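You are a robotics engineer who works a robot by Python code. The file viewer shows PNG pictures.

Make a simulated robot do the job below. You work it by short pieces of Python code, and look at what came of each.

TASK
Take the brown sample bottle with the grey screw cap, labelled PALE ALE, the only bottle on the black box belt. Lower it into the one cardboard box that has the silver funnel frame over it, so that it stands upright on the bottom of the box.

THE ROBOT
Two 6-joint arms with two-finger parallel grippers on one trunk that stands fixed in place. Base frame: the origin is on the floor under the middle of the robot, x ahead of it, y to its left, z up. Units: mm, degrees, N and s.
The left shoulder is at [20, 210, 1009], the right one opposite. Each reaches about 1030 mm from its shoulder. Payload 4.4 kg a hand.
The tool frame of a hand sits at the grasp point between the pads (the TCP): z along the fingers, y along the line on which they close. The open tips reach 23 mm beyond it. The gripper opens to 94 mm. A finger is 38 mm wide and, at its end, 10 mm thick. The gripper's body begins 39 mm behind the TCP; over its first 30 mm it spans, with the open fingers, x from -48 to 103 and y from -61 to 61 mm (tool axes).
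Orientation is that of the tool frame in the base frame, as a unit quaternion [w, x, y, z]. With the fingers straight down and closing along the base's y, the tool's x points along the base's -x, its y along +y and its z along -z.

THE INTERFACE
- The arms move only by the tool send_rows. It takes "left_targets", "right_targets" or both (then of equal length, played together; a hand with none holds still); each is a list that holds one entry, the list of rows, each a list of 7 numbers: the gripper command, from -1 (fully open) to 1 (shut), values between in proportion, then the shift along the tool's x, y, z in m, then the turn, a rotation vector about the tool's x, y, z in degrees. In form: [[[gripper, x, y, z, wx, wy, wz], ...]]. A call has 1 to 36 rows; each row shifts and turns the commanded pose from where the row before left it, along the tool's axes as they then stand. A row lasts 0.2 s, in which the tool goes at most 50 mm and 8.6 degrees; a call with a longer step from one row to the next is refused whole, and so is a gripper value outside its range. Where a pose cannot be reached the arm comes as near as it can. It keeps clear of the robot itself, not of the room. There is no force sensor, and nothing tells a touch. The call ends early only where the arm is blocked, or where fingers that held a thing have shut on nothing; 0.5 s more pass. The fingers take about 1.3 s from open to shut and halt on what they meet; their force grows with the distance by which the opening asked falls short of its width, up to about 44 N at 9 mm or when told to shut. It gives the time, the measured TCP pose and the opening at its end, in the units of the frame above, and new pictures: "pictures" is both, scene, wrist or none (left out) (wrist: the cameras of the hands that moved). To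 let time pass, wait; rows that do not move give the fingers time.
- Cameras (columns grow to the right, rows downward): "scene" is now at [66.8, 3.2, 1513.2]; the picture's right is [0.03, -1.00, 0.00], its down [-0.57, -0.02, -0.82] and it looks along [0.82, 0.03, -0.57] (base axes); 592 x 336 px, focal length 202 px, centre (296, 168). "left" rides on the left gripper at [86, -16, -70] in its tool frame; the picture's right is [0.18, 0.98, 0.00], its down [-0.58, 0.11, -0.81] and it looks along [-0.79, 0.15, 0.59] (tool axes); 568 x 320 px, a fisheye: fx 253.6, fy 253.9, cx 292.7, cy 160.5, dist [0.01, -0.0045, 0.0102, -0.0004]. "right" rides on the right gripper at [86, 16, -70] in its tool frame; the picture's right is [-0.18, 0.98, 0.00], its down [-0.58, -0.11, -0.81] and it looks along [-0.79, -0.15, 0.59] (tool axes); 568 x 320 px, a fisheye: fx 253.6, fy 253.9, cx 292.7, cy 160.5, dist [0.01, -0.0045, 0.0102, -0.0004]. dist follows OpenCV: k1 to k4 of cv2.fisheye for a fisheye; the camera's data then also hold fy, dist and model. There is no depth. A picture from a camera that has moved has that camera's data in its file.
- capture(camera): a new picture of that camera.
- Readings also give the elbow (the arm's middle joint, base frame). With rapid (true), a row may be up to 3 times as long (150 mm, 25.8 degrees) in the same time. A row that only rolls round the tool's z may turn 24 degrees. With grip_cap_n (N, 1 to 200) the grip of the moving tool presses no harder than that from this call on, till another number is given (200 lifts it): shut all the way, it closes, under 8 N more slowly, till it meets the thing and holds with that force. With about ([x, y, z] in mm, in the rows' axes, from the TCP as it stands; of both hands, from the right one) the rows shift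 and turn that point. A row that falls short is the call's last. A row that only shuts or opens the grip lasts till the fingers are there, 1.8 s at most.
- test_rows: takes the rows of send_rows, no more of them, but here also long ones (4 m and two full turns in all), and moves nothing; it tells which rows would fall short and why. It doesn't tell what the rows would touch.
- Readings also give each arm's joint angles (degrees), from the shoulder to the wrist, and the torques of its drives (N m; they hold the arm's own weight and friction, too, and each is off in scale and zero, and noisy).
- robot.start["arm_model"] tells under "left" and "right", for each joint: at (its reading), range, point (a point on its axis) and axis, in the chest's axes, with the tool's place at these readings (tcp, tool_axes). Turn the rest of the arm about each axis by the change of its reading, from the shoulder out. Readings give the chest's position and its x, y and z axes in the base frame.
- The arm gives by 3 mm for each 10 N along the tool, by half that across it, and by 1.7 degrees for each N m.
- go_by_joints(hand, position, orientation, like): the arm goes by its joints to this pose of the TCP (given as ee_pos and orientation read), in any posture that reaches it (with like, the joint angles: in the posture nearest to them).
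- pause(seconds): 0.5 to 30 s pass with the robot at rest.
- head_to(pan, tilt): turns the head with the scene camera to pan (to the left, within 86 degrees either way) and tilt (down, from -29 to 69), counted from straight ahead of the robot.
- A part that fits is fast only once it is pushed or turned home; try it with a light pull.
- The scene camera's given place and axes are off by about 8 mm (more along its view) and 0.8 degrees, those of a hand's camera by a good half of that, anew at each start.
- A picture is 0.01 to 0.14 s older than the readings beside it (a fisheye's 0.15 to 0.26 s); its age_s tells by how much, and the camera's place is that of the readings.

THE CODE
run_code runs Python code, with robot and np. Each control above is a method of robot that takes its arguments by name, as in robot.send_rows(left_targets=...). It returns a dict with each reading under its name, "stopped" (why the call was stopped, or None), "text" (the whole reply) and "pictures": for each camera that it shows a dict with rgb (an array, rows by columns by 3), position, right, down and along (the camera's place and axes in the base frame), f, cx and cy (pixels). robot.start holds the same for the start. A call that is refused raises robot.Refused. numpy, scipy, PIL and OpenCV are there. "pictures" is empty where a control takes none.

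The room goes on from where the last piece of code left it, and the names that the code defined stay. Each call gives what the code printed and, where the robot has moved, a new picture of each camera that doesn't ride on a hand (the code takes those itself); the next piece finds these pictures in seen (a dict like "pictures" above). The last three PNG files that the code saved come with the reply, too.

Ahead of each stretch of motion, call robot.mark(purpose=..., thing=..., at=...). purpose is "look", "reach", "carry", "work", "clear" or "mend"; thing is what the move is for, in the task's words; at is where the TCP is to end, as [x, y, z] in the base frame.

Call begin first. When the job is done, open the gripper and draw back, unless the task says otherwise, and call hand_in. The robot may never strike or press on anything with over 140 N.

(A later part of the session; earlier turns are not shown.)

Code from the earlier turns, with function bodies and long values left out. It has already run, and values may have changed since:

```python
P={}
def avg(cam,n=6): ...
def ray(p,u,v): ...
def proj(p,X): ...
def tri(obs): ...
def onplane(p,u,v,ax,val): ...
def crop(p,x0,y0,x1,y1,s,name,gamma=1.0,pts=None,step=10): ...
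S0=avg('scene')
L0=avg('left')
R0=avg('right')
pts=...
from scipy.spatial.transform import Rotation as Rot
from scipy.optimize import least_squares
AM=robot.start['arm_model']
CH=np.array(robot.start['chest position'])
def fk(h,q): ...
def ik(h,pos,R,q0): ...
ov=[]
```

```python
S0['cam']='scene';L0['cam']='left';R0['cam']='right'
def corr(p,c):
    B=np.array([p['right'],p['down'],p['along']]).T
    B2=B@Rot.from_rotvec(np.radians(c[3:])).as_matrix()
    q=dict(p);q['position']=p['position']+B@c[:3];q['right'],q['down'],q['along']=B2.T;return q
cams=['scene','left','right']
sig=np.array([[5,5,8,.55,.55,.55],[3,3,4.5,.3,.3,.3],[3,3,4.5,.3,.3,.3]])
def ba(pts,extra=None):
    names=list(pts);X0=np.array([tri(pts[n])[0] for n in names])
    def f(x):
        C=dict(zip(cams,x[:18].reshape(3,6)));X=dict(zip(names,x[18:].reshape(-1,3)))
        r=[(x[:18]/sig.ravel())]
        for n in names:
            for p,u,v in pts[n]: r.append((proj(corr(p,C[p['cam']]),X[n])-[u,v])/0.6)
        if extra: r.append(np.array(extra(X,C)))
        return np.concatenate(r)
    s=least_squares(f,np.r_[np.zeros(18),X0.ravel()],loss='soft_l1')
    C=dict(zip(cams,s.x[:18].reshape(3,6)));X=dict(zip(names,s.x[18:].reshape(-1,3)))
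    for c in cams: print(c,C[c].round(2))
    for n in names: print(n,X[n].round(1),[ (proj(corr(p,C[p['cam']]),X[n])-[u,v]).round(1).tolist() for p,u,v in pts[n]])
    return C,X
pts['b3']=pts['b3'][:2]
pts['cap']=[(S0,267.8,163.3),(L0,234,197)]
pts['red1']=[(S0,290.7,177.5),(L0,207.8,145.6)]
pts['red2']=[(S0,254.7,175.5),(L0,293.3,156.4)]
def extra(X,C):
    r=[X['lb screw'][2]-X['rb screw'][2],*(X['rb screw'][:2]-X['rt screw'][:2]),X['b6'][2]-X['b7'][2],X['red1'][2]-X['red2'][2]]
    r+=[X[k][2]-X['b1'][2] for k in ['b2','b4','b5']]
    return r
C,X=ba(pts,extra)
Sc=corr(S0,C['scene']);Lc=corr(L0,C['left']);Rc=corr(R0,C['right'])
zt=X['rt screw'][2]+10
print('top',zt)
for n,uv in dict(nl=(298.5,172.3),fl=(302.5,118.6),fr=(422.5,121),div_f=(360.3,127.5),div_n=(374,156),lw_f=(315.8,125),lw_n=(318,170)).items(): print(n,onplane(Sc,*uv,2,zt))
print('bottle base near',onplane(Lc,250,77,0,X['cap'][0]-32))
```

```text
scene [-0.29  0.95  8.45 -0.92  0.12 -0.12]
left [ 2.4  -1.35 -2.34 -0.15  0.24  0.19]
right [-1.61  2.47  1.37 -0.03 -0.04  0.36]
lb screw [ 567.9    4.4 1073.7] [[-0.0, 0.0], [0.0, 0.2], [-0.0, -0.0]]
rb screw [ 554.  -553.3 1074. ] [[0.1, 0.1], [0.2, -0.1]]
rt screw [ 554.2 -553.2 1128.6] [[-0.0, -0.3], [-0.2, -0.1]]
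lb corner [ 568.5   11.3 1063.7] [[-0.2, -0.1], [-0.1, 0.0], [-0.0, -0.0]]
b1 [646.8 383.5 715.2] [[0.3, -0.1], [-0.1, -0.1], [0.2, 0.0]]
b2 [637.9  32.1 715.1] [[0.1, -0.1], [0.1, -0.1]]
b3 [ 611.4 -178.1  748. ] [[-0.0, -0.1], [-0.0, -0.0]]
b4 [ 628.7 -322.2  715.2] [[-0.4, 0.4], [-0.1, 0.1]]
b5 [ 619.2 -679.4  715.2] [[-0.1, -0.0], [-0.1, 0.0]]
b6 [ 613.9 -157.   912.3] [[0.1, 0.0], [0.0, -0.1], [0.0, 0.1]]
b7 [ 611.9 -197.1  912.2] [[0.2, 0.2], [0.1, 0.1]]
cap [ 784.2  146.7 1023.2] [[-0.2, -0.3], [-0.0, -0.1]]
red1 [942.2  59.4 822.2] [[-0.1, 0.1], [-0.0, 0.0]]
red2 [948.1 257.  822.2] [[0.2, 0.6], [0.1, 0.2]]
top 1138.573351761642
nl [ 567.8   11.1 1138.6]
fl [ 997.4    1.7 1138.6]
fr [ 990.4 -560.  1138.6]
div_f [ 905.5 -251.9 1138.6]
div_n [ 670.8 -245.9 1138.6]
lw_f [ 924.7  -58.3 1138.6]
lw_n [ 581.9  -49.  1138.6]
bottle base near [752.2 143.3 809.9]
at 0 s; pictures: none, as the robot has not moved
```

```python
RD=np.array([[-1,0,0],[0,1,0],[0,0,-1.]])
def ori(tilt,yaw): return (Rot.from_euler('z',yaw,degrees=True)*Rot.from_euler('y',-tilt,degrees=True)).as_matrix()@RD
print(ori(20,0))
for h in ['left','right']:
  for th in [0,10,15,20,25,30]:
    print(h,th)
    for n,p,yw in [('pick',[784,147,1006],20 if h=='right' else 0),('pre',[760,140,1070],20 if h=='right' else 0),('lift',[660,70,1373],20 if h=='right' else -10),('over',[690,-150,1373],0 if h=='right' else -20),('in',[760,-152,1250],0),('place',[800,-155,1010],-1.5)]:
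        q,e=ik(h,np.array(p),ori(th,yw),AM[h]['at']); print('   ',n,q.round(),round(e,1))
```

```text
[[-0.93969262  0.          0.34202014]
 [ 0.          1.          0.        ]
 [-0.34202014  0.         -0.93969262]]
left 0
    pick [-14.  55.   0.  60. -21.  71.  21.] 0.0
    pre [-16.  49.   0.  62. -20.  76.  22.] 0.0
    lift [-32.  46.   0.  28. -19. 115.  15.] 6.0
    over [-43.  60.   0.  14. -18. 112.  16.] 76.2
    in [-38.  68.   0.  15. -18. 104.  34.] 66.4
    place [-32.  82.   0.  15. -17.  92.  31.] 26.7
left 10
    pick [-14.  50.   0.  71. -26.  56.  27.] 0.0
    pre [-17.  45.   0.  72. -25.  61.  27.] 0.0
    lift [-33.  39.   0.  43. -21.  99.  18.] 0.0
    over [-44.  59.   0.  15. -21. 105.  16.] 51.5
    in [-39.  68.   0.  15. -23.  97.  34.] 42.5
    place [-33.  82.   0.  15. -22.  85.  32.] 1.8
left 15
    pick [-14.  48.   0.  76. -30.  49.  30.] 0.0
    pre [-17.  43.   0.  77. -29.  54.  30.] 0.0
    lift [-33.  35.   0.  50. -22.  91.  19.] 0.0
    over [-44.  59.   0.  15. -22. 101.  16.] 38.8
    in [-39.  68.   0.  16. -26.  94.  34.] 30.3
    place [-33.  74.   0.  36. -26.  70.  38.] 0.0
left 20
    pick [-14.  46.   0.  82. -36.  42.  35.] 0.0
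    pre [-17.  41.   0.  82. -34.  47.  35.] 0.0
    lift [-33.  32.   0.  57. -24.  84.  21.] 0.0
    over [-44.  59.   0.  15. -23.  97.  16.] 25.8
    in [-40.  68.   0.  16. -28.  90.  34.] 18.0
    place [-33.  70.   0.  46. -31.  61.  43.] 0.0
left 25
    pick [-14.  45.   0.  87. -44.  35.  43.] 0.0
    pre [-17.  39.   0.  87. -40.  40.  40.] 0.0
    lift [-34.  29.   0.  62. -26.  76.  23.] 0.0
    over [-44.  59.   0.  16. -24.  94.  16.] 12.7
    in [-40.  68.   0.  17. -31.  87.  35.] 5.7
    place [-33.  67.   0.  54. -37.  53.  49.] 0.0
left 30
    pick [-13.  43.   0.  92. -55.  29.  53.] 0.0
    pre [-16.  38.   0.  92. -49.  34.  49.] 0.0
    lift [-34.  27.   0.  68. -29.  69.  25.] 0.0
    over [-45.  57.   0.  20. -25.  88.  17.] 0.0
    in [-40.  61.   0.  33. -35.  76.  41.] 0.0
    place [-33.  65.   0.  61. -45.  46.  56.] 0.0
right 0
    pick [-32.  82.   0.  14. -17.  93.  12.] 10.8
    pre [-34.  78.   0.  14. -17.  98.  13.] 3.5
    lift [-40.  55.   0.  19. -18. 115.  13.] 32.6
    over [-25.  46.   0.  25. -21. 115.  17.] 16.0
    in [-20.  59.   0.  15. -20. 112.  13.] 2.7
    place [-13.  57.   0.  54. -20.  75.  21.] 0.0
right 10
    pick [-32.  71.   0.  39. -20.  71.  17.] 0.0
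    pre [-34.  65.   0.  44. -20.  74.  18.] 0.0
    lift [-41.  56.   0.  15. -20. 111.  12.] 8.1
    over [-26.  41.   0.  34. -23. 103.  19.] 0.0
    in [-21.  46.   0.  44. -22.  88.  19.] 0.0
    place [-13.  52.   0.  66. -26.  59.  26.] 0.0
right 15
    pick [-32.  67.   0.  48. -23.  62.  20.] 0.0
    pre [-34.  61.   0.  52. -22.  65.  21.] 0.0
    lift [-41.  50.   0.  27. -21. 101.  14.] 0.0
    over [-27.  36.   0.  44. -24.  94.  21.] 0.0
    in [-21.  42.   0.  51. -24.  80.  21.] 0.0
    place [-13.  50.   0.  72. -30.  52.  29.] 0.0
right 20
    pick [-32.  64.   0.  56. -26.  53.  24.] 0.0
    pre [-34.  59.   0.  59. -25.  56.  24.] 0.0
    lift [-41.  44.   0.  40. -22.  90.  17.] 0.0
    over [-27.  33.   0.  51. -26.  86.  23.] 0.0
    in [-21.  39.   0.  58. -26.  72.  23.] 0.0
    place [-13.  48.   0.  77. -35.  44.  34.] 0.0
right 25
    pick [-32.  62.   0.  63. -31.  44.  28.] 0.0
    pre [-34.  56.   0.  65. -30.  48.  28.] 0.0
    lift [-42.  40.   0.  49. -24.  81.  19.] 0.0
    over [-27.  30.   0.  58. -29.  78.  25.] 0.0
    in [-21.  36.   0.  64. -29.  64.  26.] 0.0
    place [-13.  46.   0.  82. -42.  37.  41.] 0.0
right 30
    pick [-32.  60.   0.  69. -38.  37.  35.] 0.0
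    pre [-34.  54.   0.  71. -35.  40.  34.] 0.0
    lift [-42.  37.   0.  56. -26.  72.  21.] 0.0
    over [-27.  27.   0.  64. -31.  71.  28.] 0.0
    in [-21.  34.   0.  70. -33.  57.  30.] 0.0
    place [-12.  45.   0.  88. -52.  31.  50.] 0.0
at 0 s; pictures: none, as the robot has not moved
```

```python
from scipy.interpolate import CubicSpline, PchipInterpolator
YAW=-1.45
Rz=Rot.from_euler('z',YAW,degrees=True).as_matrix(); O=np.array([568,11,0.])
def toF(X): return (np.array(X)-O)@Rz     # funnel frame coords
def fromF(X): return np.array(X)@Rz.T+O
OB={'near':([0,-572,1063],[14,0,1140]),'left':([0,-14,1063],[432,0,1140]),'far':([418,-572,1063],[432,0,1140]),
    'lw':([0,-72,1030],[432,-55,1135]),'div':([0,-265,1030],[432,-245,1135]),'nw':([0,-500,1030],[85,-55,1135]),
    'lbox':([75,290,790],[350,900,1045]),'ctrl':([-190,330,600],[40,800,980])}
def spheres(h,q):
    p,R,Pj,A=fk(h,q); w=Pj[4]+A[4]*((Pj[5]-Pj[4])@A[4]); u=(w-Pj[4])/np.linalg.norm(w-Pj[4]); v=(w-Pj[5])/np.linalg.norm(w-Pj[5])
    segs=[('upper',Pj[1],Pj[3],60),('elb',Pj[3],Pj[4],62),('fa0',Pj[4],Pj[4]+40*u,50),('tube',Pj[4],w,35),('wr',w+15*v,Pj[5],38),('wrc',Pj[5],p-R[:,2]*110,50),('cam',p+R@[90,16 if h=='right' else -16,-80],p+R@[50,0,-110],28)]
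    for sy in(-45,45): segs+=[('body',p+R@[-25,sy,-55],p+R@[25,sy,-55],18),('body',p+R@[-25,sy,-95],p+R@[25,sy,-95],18),('fing',p+R@[0,sy,8],p+R@[0,sy,-40],17)]
    return [(n,a+(b-a)*s,r) for n,a,b,r in segs for s in np.linspace(0,1,12)]
def clear(h,q):
    out=[]
    for n,c,r in spheres(h,q):
        c=toF(c)
        for k,(lo,hi) in OB.items():
            out.append((round(float(np.linalg.norm(np.maximum(0,np.maximum(np.array(lo)-c,c-np.array(hi))))-r)),n,k))
    out.sort(); seen_=[];res=[]
    for o in out:
        if o[1:] not in seen_: seen_.append(o[1:]);res.append(o)
        if len(res)==3:break
    return res
def armarm(ql,qr):
    a=spheres('left',ql);b=spheres('right',qr)
    A=np.array([x[1] for x in a]);B=np.array([x[1] for x in b])
    D=np.linalg.norm(A[:,None]-B[None],axis=2)-np.array([x[2] for x in a])[:,None]-np.array([x[2] for x in b])[None]
    return round(D.min())
for th in [12,15,18]:
  for yw in [0,15,30]:
    q,e=ik('right',np.array([784,147,1006]),ori(th,yw),AM['right']['at']); print(th,yw,q.round(),round(e,1),clear('right',q),armarm(AM['left']['at'],q),[armarm(ik('left',np.array(pl),ori(0,0),AM['left']['at'])[0],q) for pl in ([540,330,1110],[520,380,1110])])
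  q,e=ik('right',np.array([800,-155,1010]),ori(th,YAW),AM['right']['at']); print(' place',clear('right',q))
```

```text
12 0 [-33.  71.   0.  42. -25.  70.  40.] 0.0 [(44, 'elb', 'left'), (44, 'elb', 'near'), (49, 'fa0', 'left')] -39 [91, 136]
12 15 [-32.  70.   0.  43. -22.  68.  24.] 0.0 [(44, 'elb', 'left'), (44, 'elb', 'near'), (47, 'fa0', 'left')] -34 [97, 143]
12 30 [-32.  70.   0.  43. -19.  67.   7.] 0.0 [(43, 'elb', 'left'), (43, 'elb', 'near'), (45, 'fa0', 'left')] -27 [106, 152]
 place [(4, 'wr', 'lw'), (13, 'tube', 'lw'), (18, 'cam', 'nw')]
15 0 [-33.  69.   0.  48. -28.  64.  43.] 0.0 [(52, 'elb', 'left'), (52, 'elb', 'near'), (53, 'fa0', 'left')] -42 [83, 130]
15 15 [-32.  68.   0.  49. -24.  62.  26.] 0.0 [(51, 'fa0', 'left'), (51, 'fa0', 'near'), (53, 'elb', 'left')] -34 [91, 138]
15 30 [-32.  67.   0.  48. -20.  62.   9.] 0.0 [(49, 'fa0', 'left'), (49, 'fa0', 'near'), (51, 'elb', 'left')] -25 [102, 149]
 place [(0, 'wr', 'lw'), (11, 'tube', 'lw'), (15, 'cam', 'nw')]
18 0 [-33.  67.   0.  52. -31.  60.  46.] 0.0 [(56, 'fa0', 'left'), (56, 'fa0', 'near'), (58, 'elb', 'left')] -39 [76, 124]
18 15 [-33.  66.   0.  53. -26.  57.  28.] 0.0 [(55, 'fa0', 'left'), (55, 'fa0', 'near'), (60, 'elb', 'left')] -35 [85, 134]
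18 30 [-32.  66.   0.  52. -21.  56.  10.] 0.0 [(53, 'fa0', 'left'), (53, 'fa0', 'near'), (57, 'body', 'left')] -26 [98, 147]
 place [(-5, 'wr', 'lw'), (7, 'tube', 'lw'), (13, 'cam', 'nw')]
at 0 s; pictures: none, as the robot has not moved
```

```python
ST=dict(robot.start)
def pose(h):
    q=ST[h+'_orientation']; return np.array(ST[h+'_ee_pos'],float),Rot.from_quat([q[1],q[2],q[3],q[0]]).as_matrix()
def path(h,wps,n,start=None,ramp=0.25):
    p0,R0_=start or pose(h)
    Ps=np.array([p0]+[w[0] for w in wps],float); Rv=np.array([np.zeros(3)]+[Rot.from_matrix(w[1]@R0_.T).as_rotvec() for w in wps])
    s=np.r_[0,np.cumsum(np.linalg.norm(np.diff(Ps,axis=0),axis=1)+1e-3+50*np.linalg.norm(np.diff(Rv,axis=0),axis=1))]
    t=(np.arange(n)+.5)/n; v=np.minimum(1,np.minimum(t,1-t)/ramp); u=np.cumsum(v)/v.sum()*s[-1]
    fp=PchipInterpolator(s,Ps);fr=PchipInterpolator(s,Rv)
    return [(p0,R0_)]+[(fp(x),Rot.from_rotvec(fr(x)).as_matrix()@R0_) for x in u]
def rows(pa,g):
    return [[[float(g),*map(float,Ra.T@(pb-pa_)/1000),*map(float,np.degrees(Rot.from_matrix(Ra.T@Rb).as_rotvec()))] for (pa_,Ra),(pb,Rb) in zip(pa,pa[1:])]]
def check(pr,pl=None):
    qr=ST['right_joint angles'];ql=ST['left_joint angles']
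    for i,(p,R) in enumerate(pr):
        qr,e=ik('right',p,R,qr)
        if pl: ql,_=ik('left',*pl[i],ql)
        print(p.round(),qr.round(),round(e,1),clear('right',qr)[:2],armarm(ql,qr))
def go(**kw):
    r=robot.send_rows(**kw); ST.update(r); print(r['text']); return r
pr=path('right',[([490,-212,1185],ori(0,0)),([560,-175,1255],ori(1,0)),([660,-120,1270],ori(3,0))],13)
pl=path('left',[([535,345,1115],ori(0,0))],13)
check(pr,pl)
print(robot.test_rows(left_targets=rows(pl,-1),right_targets=rows(pr,-1))['text'])
```

```text
[ 479. -226. 1059.] [-16.  14.   0. 123. -25.  51.  33.] 0.0 [(38, 'wrc', 'near'), (39, 'body', 'near')] 210
[ 479. -226. 1065.] [-16.  14.   0. 123. -25.  52.  33.] 0.0 [(39, 'body', 'near'), (39, 'body', 'nw')] 211
[ 480. -226. 1084.] [-17.  13.   0. 121. -24.  55.  32.] 0.0 [(38, 'body', 'near'), (38, 'body', 'nw')] 214
[ 481. -224. 1114.] [-18.  11.   0. 118. -22.  59.  31.] 0.0 [(44, 'body', 'near'), (46, 'body', 'nw')] 220
[ 484. -219. 1149.] [-20.  10.   0. 113. -21.  65.  31.] 0.0 [(60, 'fing', 'near'), (60, 'fing', 'nw')] 231
[ 489. -213. 1180.] [-22.  10.   0. 109. -20.  70.  30.] 0.0 [(62, 'fing', 'near'), (64, 'fing', 'div')] 244
[ 501. -205. 1209.] [-23.  11.   0. 104. -19.  74.  30.] 0.0 [(69, 'fing', 'near'), (72, 'fing', 'div')] 255
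[ 527. -192. 1236.] [-24.  14.   0.  96. -19.  78.  30.] 0.0 [(78, 'fing', 'near'), (83, 'fing', 'div')] 261
[ 556. -177. 1254.] [-25.  18.   0.  89. -19.  81.  29.] 0.0 [(89, 'fing', 'near'), (94, 'fing', 'nw')] 266
[ 584. -162. 1261.] [-25.  22.   0.  83. -19.  83.  29.] 0.0 [(96, 'fing', 'near'), (101, 'fing', 'nw')] 269
[ 614. -145. 1267.] [-26.  26.   0.  76. -19.  85.  28.] 0.0 [(107, 'fing', 'near'), (107, 'fing', 'nw')] 273
[ 639. -132. 1269.] [-26.  30.   0.  70. -19.  87.  28.] 0.0 [(109, 'fing', 'nw'), (112, 'fing', 'lw')] 277
[ 655. -123. 1270.] [-26.  33.   0.  66. -19.  88.  27.] 0.0 [(110, 'fing', 'nw'), (111, 'fing', 'lw')] 279
[ 660. -120. 1270.] [-26.  34.   0.  64. -19.  89.  27.] 0.0 [(110, 'fing', 'nw'), (111, 'fing', 'lw')] 280
every row is in reach
at 0 s; pictures: scene
```

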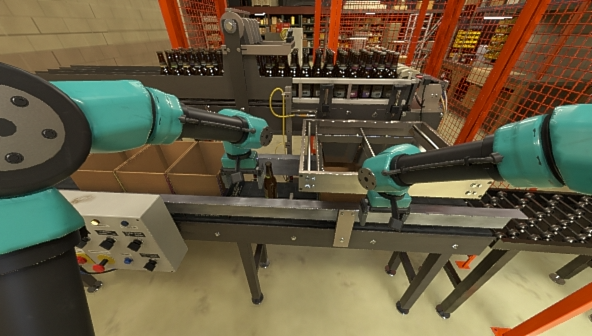

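```python
robot.mark(purpose='reach',thing='brown sample bottle labelled PALE ALE',at=[784,147,1010])
r=go(left_targets=rows(pl,-1),right_targets=rows(pr,-1))
def shot(c,n=5):
    p=avg(c,n);p['cam']=c;return p
S1=shot('scene');L1=shot('left');R1=shot('right')
crop(R1,0,0,568,320,3,'a.png',0.65,step=20)
crop(L1,0,0,568,320,3,'b.png',0.65,step=20)
crop(S1,200,90,510,240,5,'c.png',0.7)
```

```text
t: 3.0
left_ee_pos: [535.7, 345.2, 1115.3]
left_orientation: [0.0, 0.0, 1.0, 0.0]
left_finger_gap: 93.9
left_joint angles: [-4.0, 14.7, 0.0, 105.8, -22.6, 62.9, 15.0]
left_joint torques: [-4.3, -19.31, -0.71, -11.27, -1.02, 0.0, 0.4]
left_elbow: [178.2, 352.3, 1424.8]
right_ee_pos: [660.6, -117.8, 1270.0]
right_orientation: [0.024, 0.002, 1.0, -0.003]
right_finger_gap: 93.8
right_joint angles: [-26.2, 34.1, 0.0, 63.3, -19.4, 89.3, 27.2]
right_joint torques: [-10.59, -27.32, 2.24, -8.64, -1.21, -0.11, 0.0]
right_elbow: [285.0, -210.6, 1397.5]
left joints allow a turn about the tool's z of: [180.0, -150.0]
right joints allow a turn about the tool's z of: [140.0, -200.0]
chest position: [0.9, 0.1, 1008.7]
chest axes: [[1.0, 0.0, 0.0], [0.0, 1.0, 0.0], [0.0, 0.0, 1.0]]
head pan, tilt: [1.9, 34.6]
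at 3 s; pictures: scene, a.png, b.png, c.png
```

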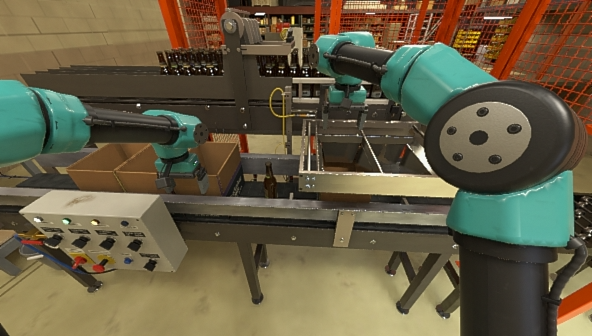

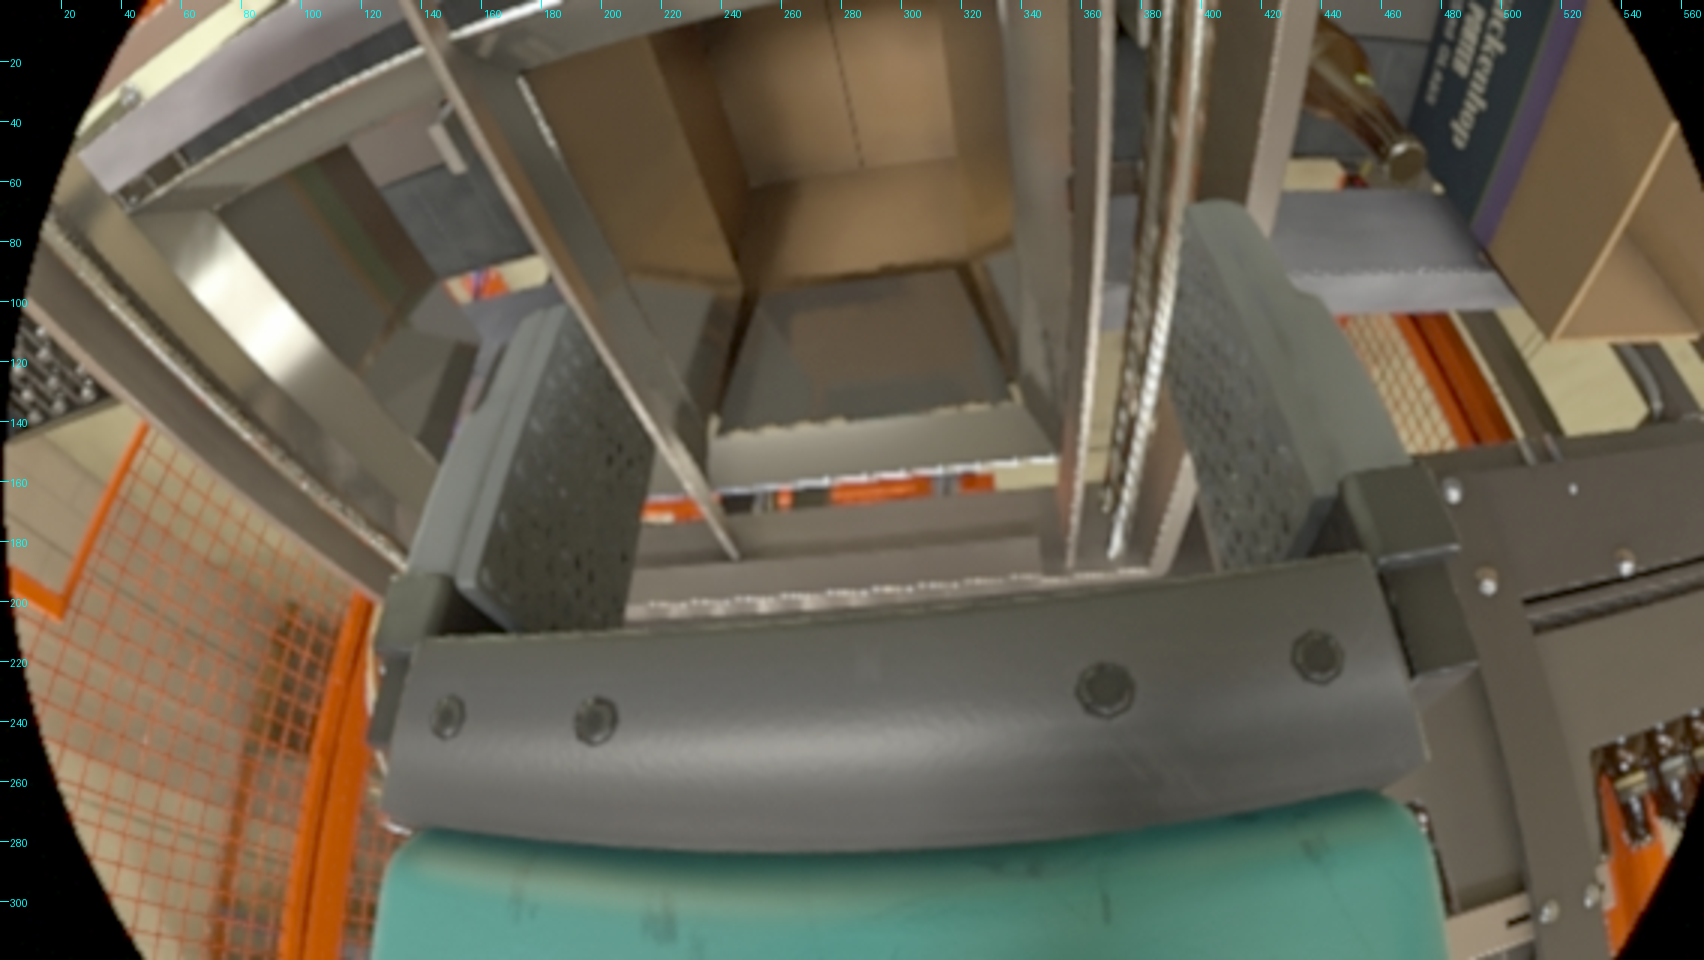

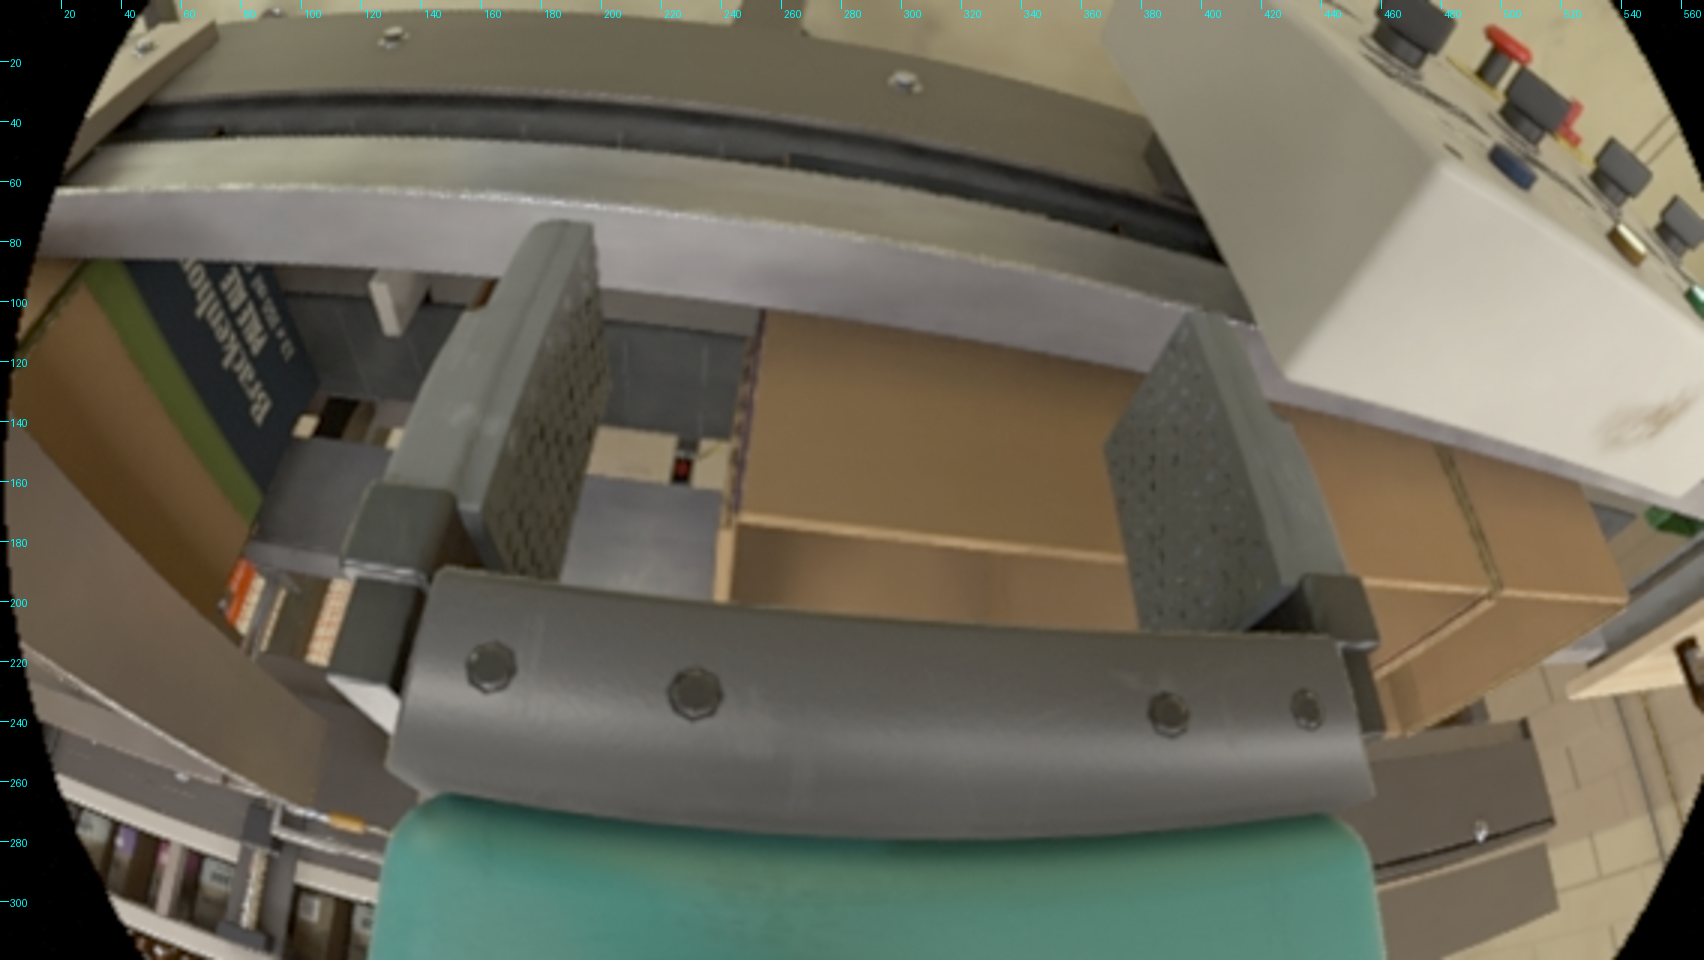

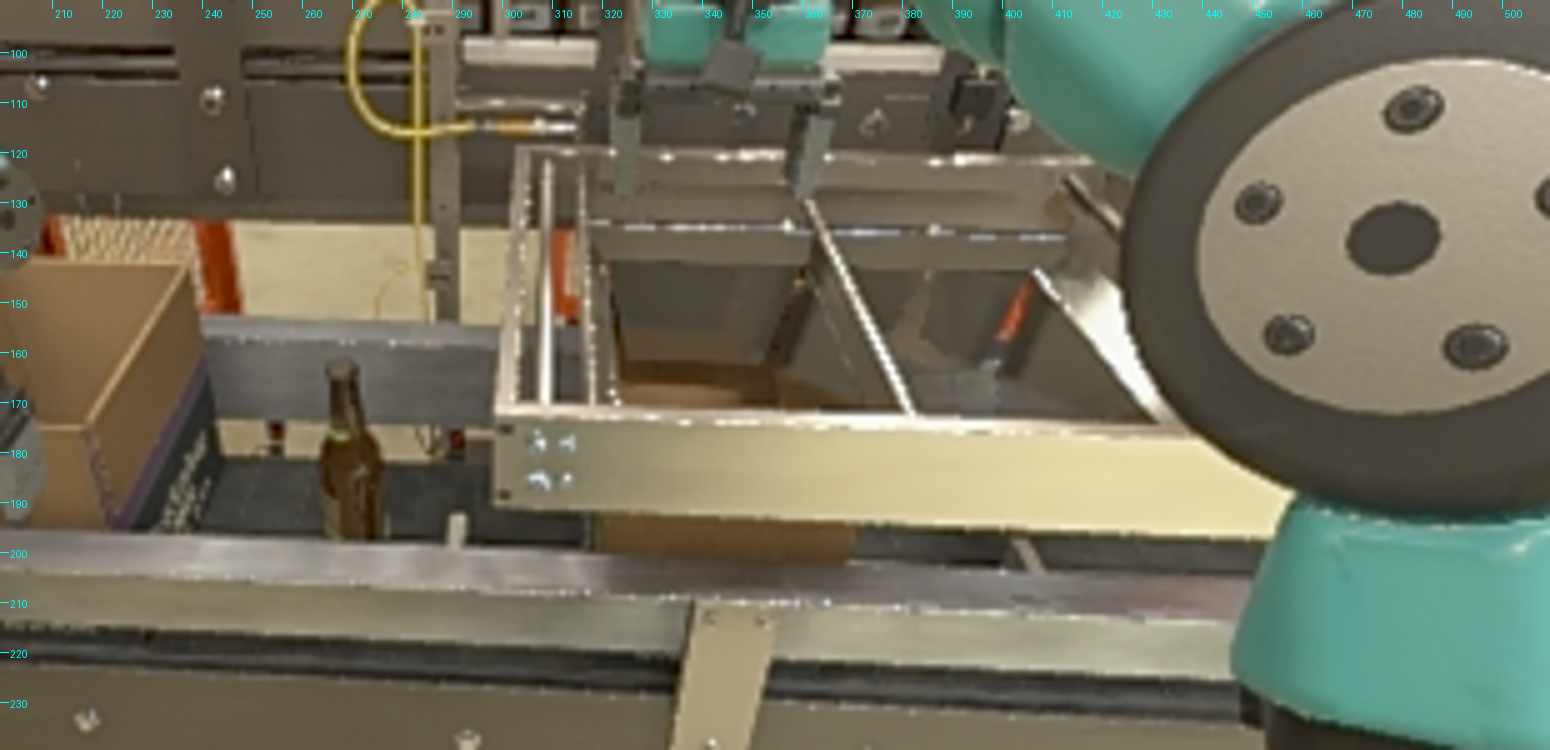

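```python
crop(R1,130,0,440,215,5,'a.png',0.65)
crop(R1,420,0,510,80,12,'b.png',0.6)
crop(S1,295,110,395,180,14,'c.png',0.6,step=5)
```

```text
at 3 s; pictures: a.png, b.png, c.png
```

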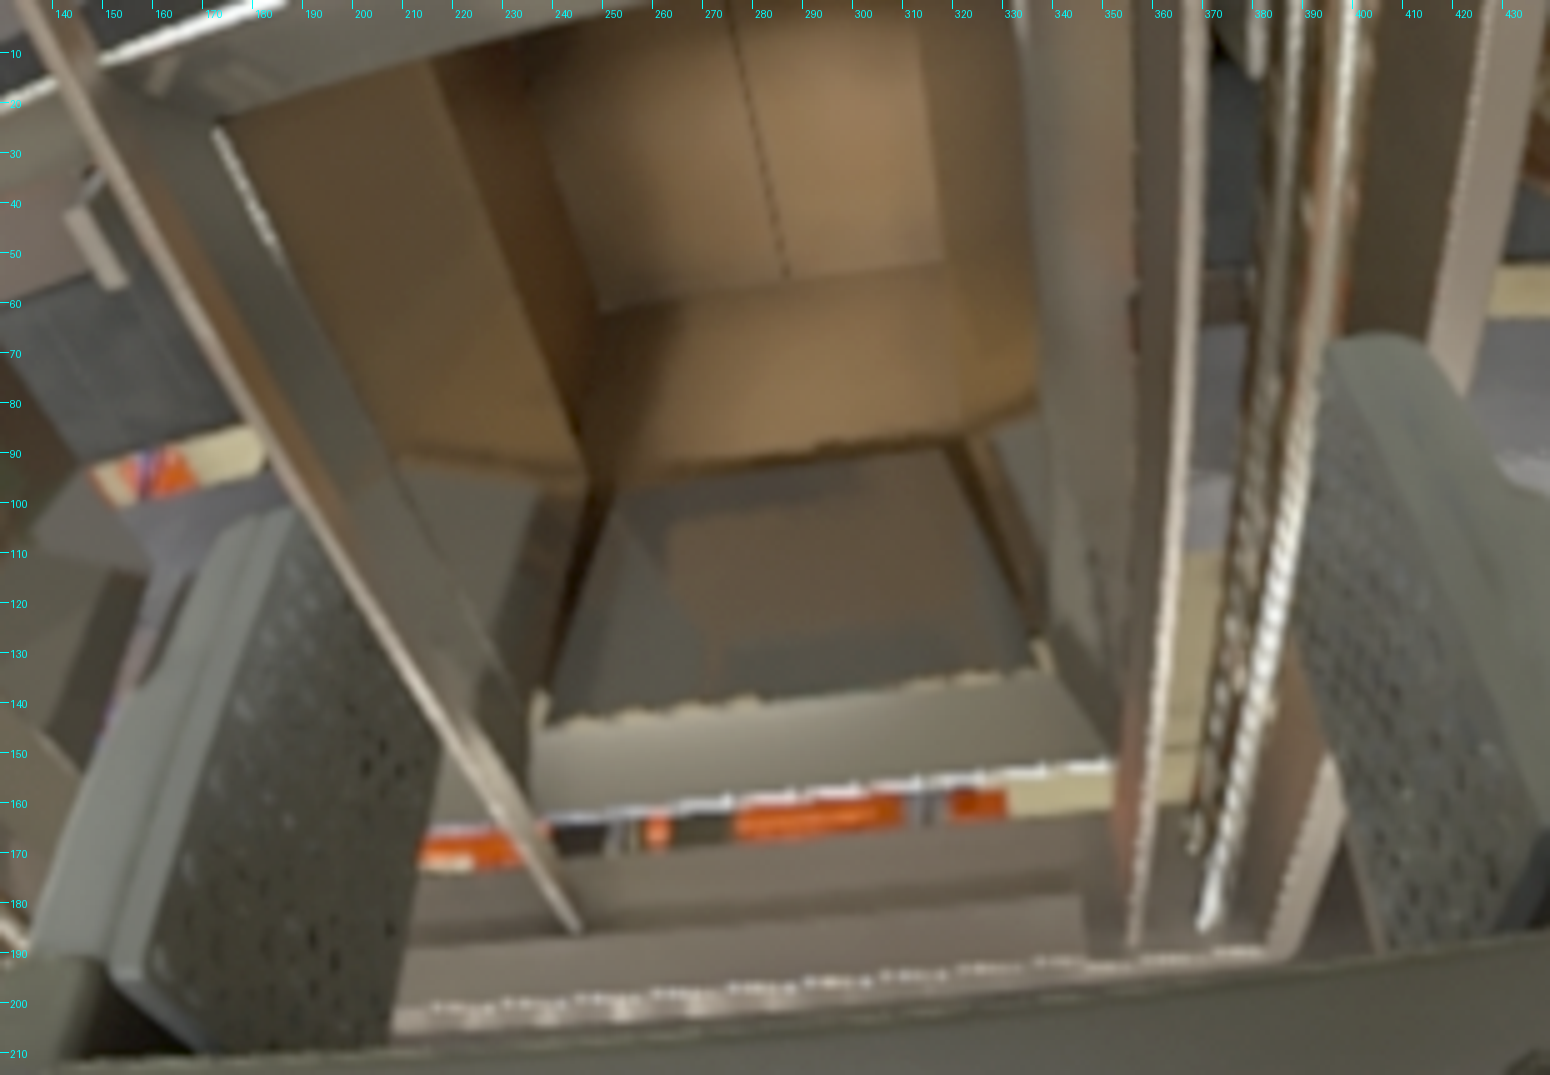

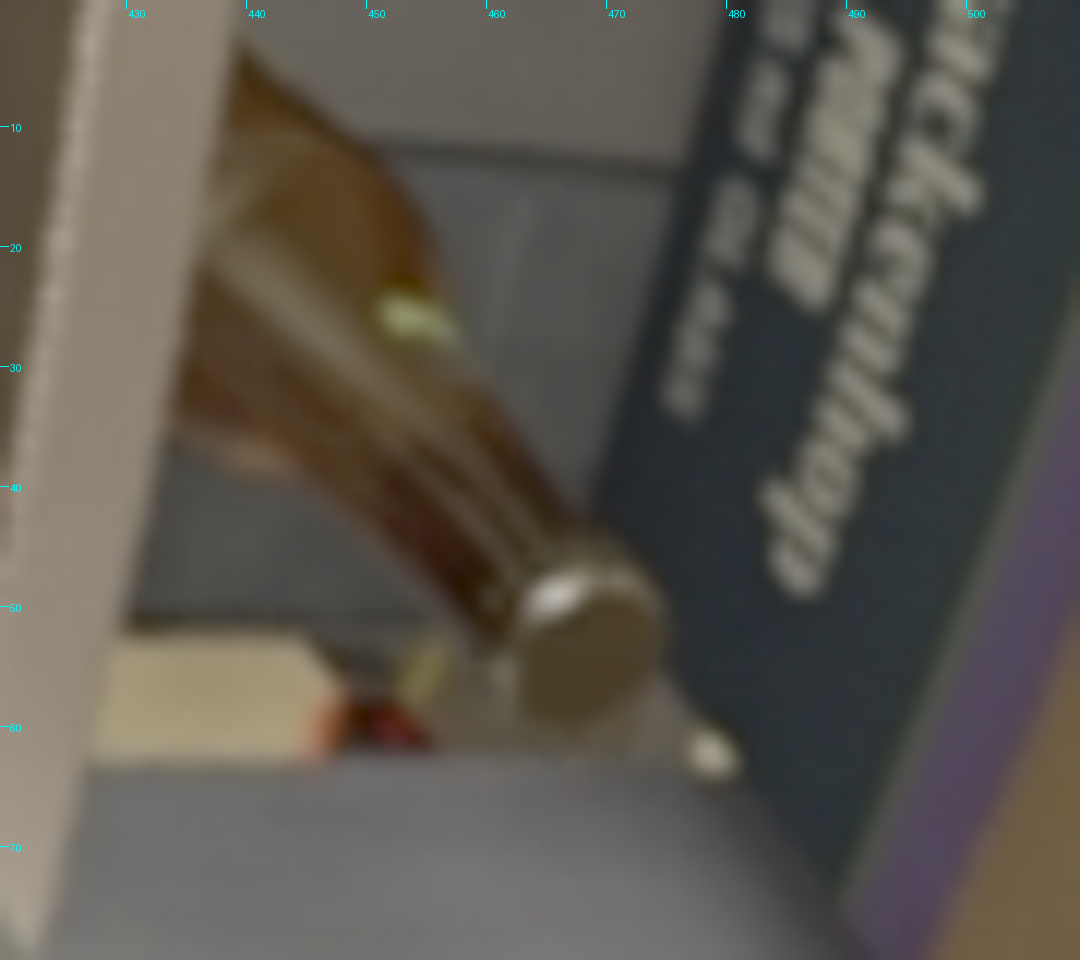

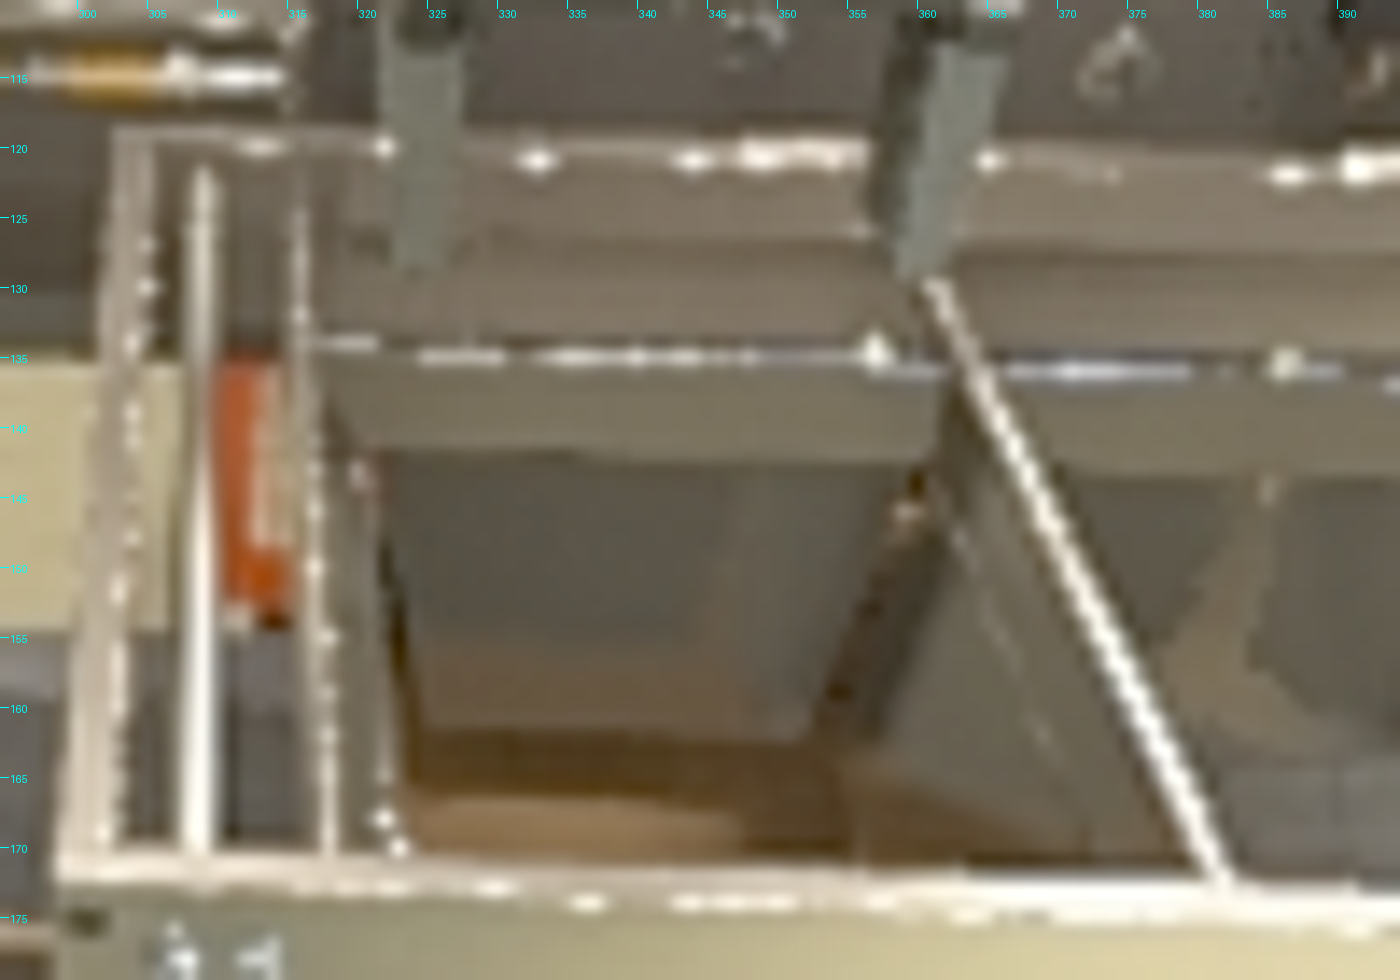

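```python
pts['cap']=[(S0,267.8,163.3),(L0,234,197),(R1,468.3,53.8)]
pts['red2']+= [(L1,227,155)]
pts['b1']+=[(L1,300.8,27)];pts['b2']+=[(L1,130.5,12)]
pts['divf']=[(S0,360.3,127.3),(R1,245,186)]
pts['ffl']=[(S1,324,161.5),(R1,318,89.5)]
pts['ffr']=[(S1,352.3,162.5),(R1,252.5,97)]
pts['ful']=[(S1,321,141.5),(R1,337,133)]
pts['fur']=[(S1,359.5,142.5),(R1,239.5,144)]
pts['rod']=[(S1,308.8,121.5),(R1,371,185.5)]
pts['lboxfar']=[(S1,237.2,141.8),(R1,517.5,112)]
pts['lboxnear']=[(S1,216.5,174.7),(L1,241.5,172)]
C,X=ba(pts,extra)
def cc(p): return corr(p,C[p['cam']])
for k in X: print(k,toF(X[k]).round())
def line(obs,ax=0):
    e=np.eye(3)[ax]; idx=[i for i in range(3) if i!=ax];A=[];b=[]
    for p,u,v in obs:
        o,d=ray(cc(p),u,v);o=toF(o);d=d@Rz;n=np.cross(e,d);n/=np.linalg.norm(n);A.append(n[idx]);b.append(n@o)
    x=np.linalg.lstsq(np.array(A),np.array(b),rcond=None)[0];return x.round(1),(np.array(A)@x-b).round(1)
print('lw top',line([(S1,315.8,125),(S1,318,170),(R1,356.3,188),(R1,368,30)]))
print('div top',line([(S1,361,130),(S1,381.5,172),(R1,245,186),(R1,135,0),(R1,190,101)]))
print('left top',line([(S1,303.8,122),(S1,300.2,169),(R1,386,187),(R1,430,20)]))
print('div low',line([(S1,362,147),(S1,369,163),(R1,172.5,25),(R1,208,92)]))
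zf=X['ffl'][2]
for n,uv,z in [('rflap',(215,12),zf),('rflap',(246.5,93),zf),('lflap',(313,5),zf),('lflap',(321,80),zf),('seam',(286.7,55),800),('seam',(276,0),800),('corner',(249.5,62),800),('nwtop',(170,5),1110),('nwlow',(175,24),1080),('nwlow',(255,1),1080),('fwtop',(300,157),1110),('lwlow',(333,5),1080),('lwlow',(338,100),1080)]:
    print(n,onplane(cc(R1),*uv,2,z),toF(onplane(cc(R1),*uv,2,z)).round())
print('fwtop',line([(S1,340,135),(R1,300,157)],1))
```

```text
scene [-0.26  0.2   9.9  -1.01  0.22  0.03]
left [ 3.32 -1.   -2.38 -0.12  0.15  0.25]
right [-2.31  1.69  1.69 -0.04 -0.11  0.47]
lb screw [ 568.3    3.6 1073. ] [[-0.1, 0.0], [-0.0, 0.2], [0.0, -0.1]]
rb screw [ 552.4 -553.4 1073.2] [[0.0, 0.0], [0.2, -0.0]]
rt screw [ 552.7 -553.2 1127.5] [[-0.1, -0.2], [-0.2, -0.1]]
lb corner [ 568.9   10.6 1063. ] [[-0.3, -0.0], [-0.1, -0.0], [-0.0, -0.0]]
b1 [649.2 385.9 712.7] [[-0.3, -0.0], [-0.1, -0.1], [0.2, 0.7], [-0.3, -0.4]]
b2 [639.5  32.  712.8] [[-0.1, -0.2], [-0.1, 0.0], [0.1, -0.1]]
b3 [ 611.6 -178.9  746.7] [[-0.1, -0.2], [-0.0, -0.1]]
b4 [ 629.1 -323.4  712.8] [[-0.4, 0.3], [-0.1, 0.1]]
b5 [ 618.5 -681.4  712.7] [[-0.1, -0.2], [-0.1, -0.1]]
b6 [ 613.8 -157.9  911.4] [[0.2, 0.0], [0.0, -0.1], [0.0, 0.1]]
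b7 [ 611.7 -198.   911.3] [[0.2, 0.2], [0.1, 0.1]]
cap [ 796.4  146.2 1017.1] [[0.0, -0.8], [0.0, -0.1], [-0.1, -0.1]]
red1 [959.6  55.6 808.2] [[0.5, -0.1], [0.2, -0.1]]
red2 [965.7 260.7 808.2] [[0.1, 0.6], [0.2, -0.0], [-0.2, 0.3]]
divf [1000.7 -283.9 1096.1] [[0.2, -0.1], [0.1, -0.1]]
ffl [ 899.  -113.1  958. ] [[0.7, 0.2], [0.2, 0.0]]
ffr [ 886.3 -241.7  964.4] [[-0.3, 0.0], [-0.1, 0.0]]
ful [ 914.9  -89.6 1059.2] [[0.2, 0.1], [0.1, 0.0]]
fur [ 906.7 -263.8 1062. ] [[-0.1, 0.1], [-0.1, 0.0]]
rod [1023.6  -32.2 1112.1] [[-0.0, -0.0], [-0.0, -0.0]]
lboxfar [ 919.1  307.  1047. ] [[0.1, 0.4], [0.1, 0.1]]
lboxnear [ 668.   318.9 1044.5] [[0.0, 0.0], [0.0, 0.0]]
lb screw [   0.   -7. 1073.]
rb screw [-1.000e+00 -5.650e+02  1.073e+03]
rt screw [-1.000e+00 -5.640e+02  1.128e+03]
lb corner [ 1.000e+00 -0.000e+00  1.063e+03]
b1 [ 72. 377. 713.]
b2 [ 71.  23. 713.]
b3 [  48. -189.  747.]
b4 [  70. -333.  713.]
b5 [  68. -691.  713.]
b6 [  50. -168.  911.]
b7 [  49. -208.  911.]
cap [ 225.  141. 1017.]
red1 [390.  54. 808.]
red2 [391. 260. 808.]
divf [ 440. -284. 1096.]
ffl [ 334. -116.  958.]
ffr [ 325. -245.  964.]
ful [ 349.  -92. 1059.]
fur [ 346. -266. 1062.]
rod [ 457.  -32. 1112.]
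lboxfar [ 343.  305. 1047.]
lboxnear [  92.  310. 1045.]
lw top (array([ -63.1, 1124.4]), array([ 0.8, -0.8,  1. , -0.9]))
div top (array([-256.3, 1133.8]), array([-0.2,  0.6,  1. , -1.6,  0.3]))
left top (array([  -6.6, 1131.5]), array([ 1.2, -1.3,  1.8, -1.8]))
div low (array([-166. , 1247.1]), array([-0.2,  0.3,  0.2, -0.3]))
rflap [ 700.5 -247.5  958. ] [ 139. -255.  958.]
rflap [ 878.6 -252.2  958. ] [ 317. -255.  958.]
lflap [724.9 -98.6 958. ] [ 160. -106.  958.]
lflap [ 876.2 -105.   958. ] [ 311. -108.  958.]
seam [ 908.3 -178.6  800. ] [ 345. -181.  800.]
seam [ 761.7 -171.   800. ] [ 198. -177.  800.]
corner [ 907.9 -273.8  800. ] [ 347. -276.  800.]
nwtop [ 626.8 -228.8 1110. ] [  65. -238. 1110.]
nwlow [ 657.5 -250.5 1080. ] [  96. -259. 1080.]
nwlow [ 659.  -156.8 1080. ] [  95. -165. 1080.]
fwtop [ 900.4 -153.5 1110. ] [ 336. -156. 1110.]
lwlow [ 678.8  -79.9 1080. ] [ 113.  -88. 1080.]
lwlow [ 817.3  -85.3 1080. ] [ 252.  -90. 1080.]
fwtop (array([ 376.9, 1082.2]), array([0., 0.]))
at 3 s; pictures: none, as the robot has not moved
```

```python
OB.update({'left':([0,-14,1063],[470,0,1140]),'far':([450,-572,1063],[470,0,1140]),'lw':([0,-68,1030],[460,-58,1127]),'div':([0,-290,1030],[460,-275,1110]),'nw':([0,-500,1030],[90,-55,1085]),
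 'lflap':([90,-100,960],[350,-70,1062]),'rflap':([90,-290,960],[350,-262,1062])})
Rg=ori(15,15); G=np.array([793,146,1004.])
pre=G-62*Rg[:,2]
pr=path('right',[([715,20,1245],ori(9,8)),([752,118,1175],ori(14,14)),(pre,Rg)],14)
check(pr)
t=robot.test_rows(right_targets=rows(pr,-1))['text'];print(t)
```

```text
[ 661. -118. 1270.] [-26.  34.   0.  64. -19.  89.  27.] 0.0 [(118, 'fing', 'lw'), (122, 'fing', 'left')] 277
[ 663. -113. 1270.] [-27.  34.   0.  63. -20.  89.  27.] 0.0 [(118, 'fing', 'lw'), (120, 'fing', 'left')] 273
[ 669.  -97. 1269.] [-27.  36.   0.  61. -20.  89.  27.] 0.0 [(113, 'fing', 'left'), (117, 'fing', 'lw')] 261
[ 679.  -72. 1267.] [-29.  38.   0.  59. -20.  89.  27.] 0.0 [(104, 'fing', 'left'), (117, 'fing', 'lw')] 241
[ 692.  -38. 1261.] [-30.  42.   0.  55. -20.  88.  26.] 0.0 [(96, 'fing', 'left'), (111, 'fing', 'lw')] 215
[ 705.   -6. 1253.] [-32.  45.   0.  51. -20.  87.  26.] 0.0 [(92, 'fing', 'left'), (101, 'fing', 'lw')] 190
[ 717.   26. 1243.] [-33.  49.   0.  47. -21.  87.  25.] 0.0 [(79, 'fing', 'left'), (96, 'fing', 'lw')] 167
[ 729.   59. 1228.] [-34.  53.   0.  43. -21.  86.  24.] 0.0 [(64, 'fing', 'left'), (97, 'fing', 'lw')] 142
[ 740.   91. 1207.] [-35.  56.   0.  40. -21.  83.  23.] 0.0 [(55, 'fing', 'left'), (101, 'body', 'left')] 117
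[ 750.  114. 1182.] [-36.  59.   0.  39. -22.  81.  23.] 0.0 [(56, 'fing', 'left'), (86, 'body', 'left')] 101
[ 759.  127. 1153.] [-35.  61.   0.  39. -22.  78.  23.] 0.0 [(61, 'fing', 'left'), (72, 'body', 'left')] 96
[ 768.  136. 1117.] [-35.  63.   0.  41. -22.  74.  23.] 0.0 [(62, 'body', 'left'), (68, 'fing', 'left')] 93
[ 773.  141. 1089.] [-34.  64.   0.  43. -23.  71.  24.] 0.0 [(63, 'body', 'left'), (72, 'fing', 'left')] 96
[ 776.  142. 1070.] [-34.  65.   0.  45. -23.  69.  24.] 0.0 [(63, 'body', 'left'), (73, 'fing', 'left')] 101
[ 778.  142. 1064.] [-34.  65.   0.  45. -23.  68.  25.] 0.0 [(62, 'body', 'left'), (73, 'fing', 'left')] 102
every row is in reach
at 3 s; pictures: scene
```

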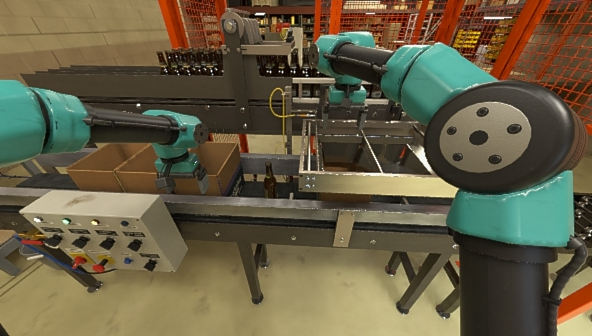

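```python
robot.mark(purpose='reach',thing='brown sample bottle labelled PALE ALE',at=G.tolist())
r=go(right_targets=rows(pr,-1))
S2=shot('scene');R2=shot('right');L2=shot('left')
crop(R2,0,0,568,320,3,'a.png',0.65,step=20)
crop(R2,230,20,390,180,7,'b.png',0.6,[proj(cc(R2),X['cap'])])
crop(S2,200,90,400,220,7,'c.png',0.7)
```

```text
t: 6.2
left_ee_pos: [535.5, 344.9, 1115.5]
left_orientation: [0.0, 0.0, 1.0, 0.0]
left_finger_gap: 93.9
left_joint angles: [-4.1, 14.7, 0.0, 105.8, -22.6, 62.9, 15.1]
left_joint torques: [-4.73, -19.71, -0.94, -10.75, -0.97, -0.04, 0.26]
left_elbow: [178.2, 352.3, 1424.8]
right_ee_pos: [777.1, 141.6, 1065.1]
right_orientation: [0.129, -0.129, 0.983, 0.021]
right_finger_gap: 93.8
right_joint angles: [-33.6, 65.0, 0.0, 45.0, -22.5, 67.8, 24.2]
right_joint torques: [-12.3, -38.22, 2.48, -9.78, -1.2, -0.34, 0.03]
right_elbow: [390.2, -34.7, 1244.4]
right joints allow a turn about the tool's z of: [140.0, -190.0]
chest position: [0.9, 0.1, 1008.7]
chest axes: [[1.0, 0.0, 0.0], [0.0, 1.0, 0.0], [0.0, 0.0, 1.0]]
head pan, tilt: [1.9, 34.6]
at 6 s; pictures: scene, a.png, b.png, c.png
```

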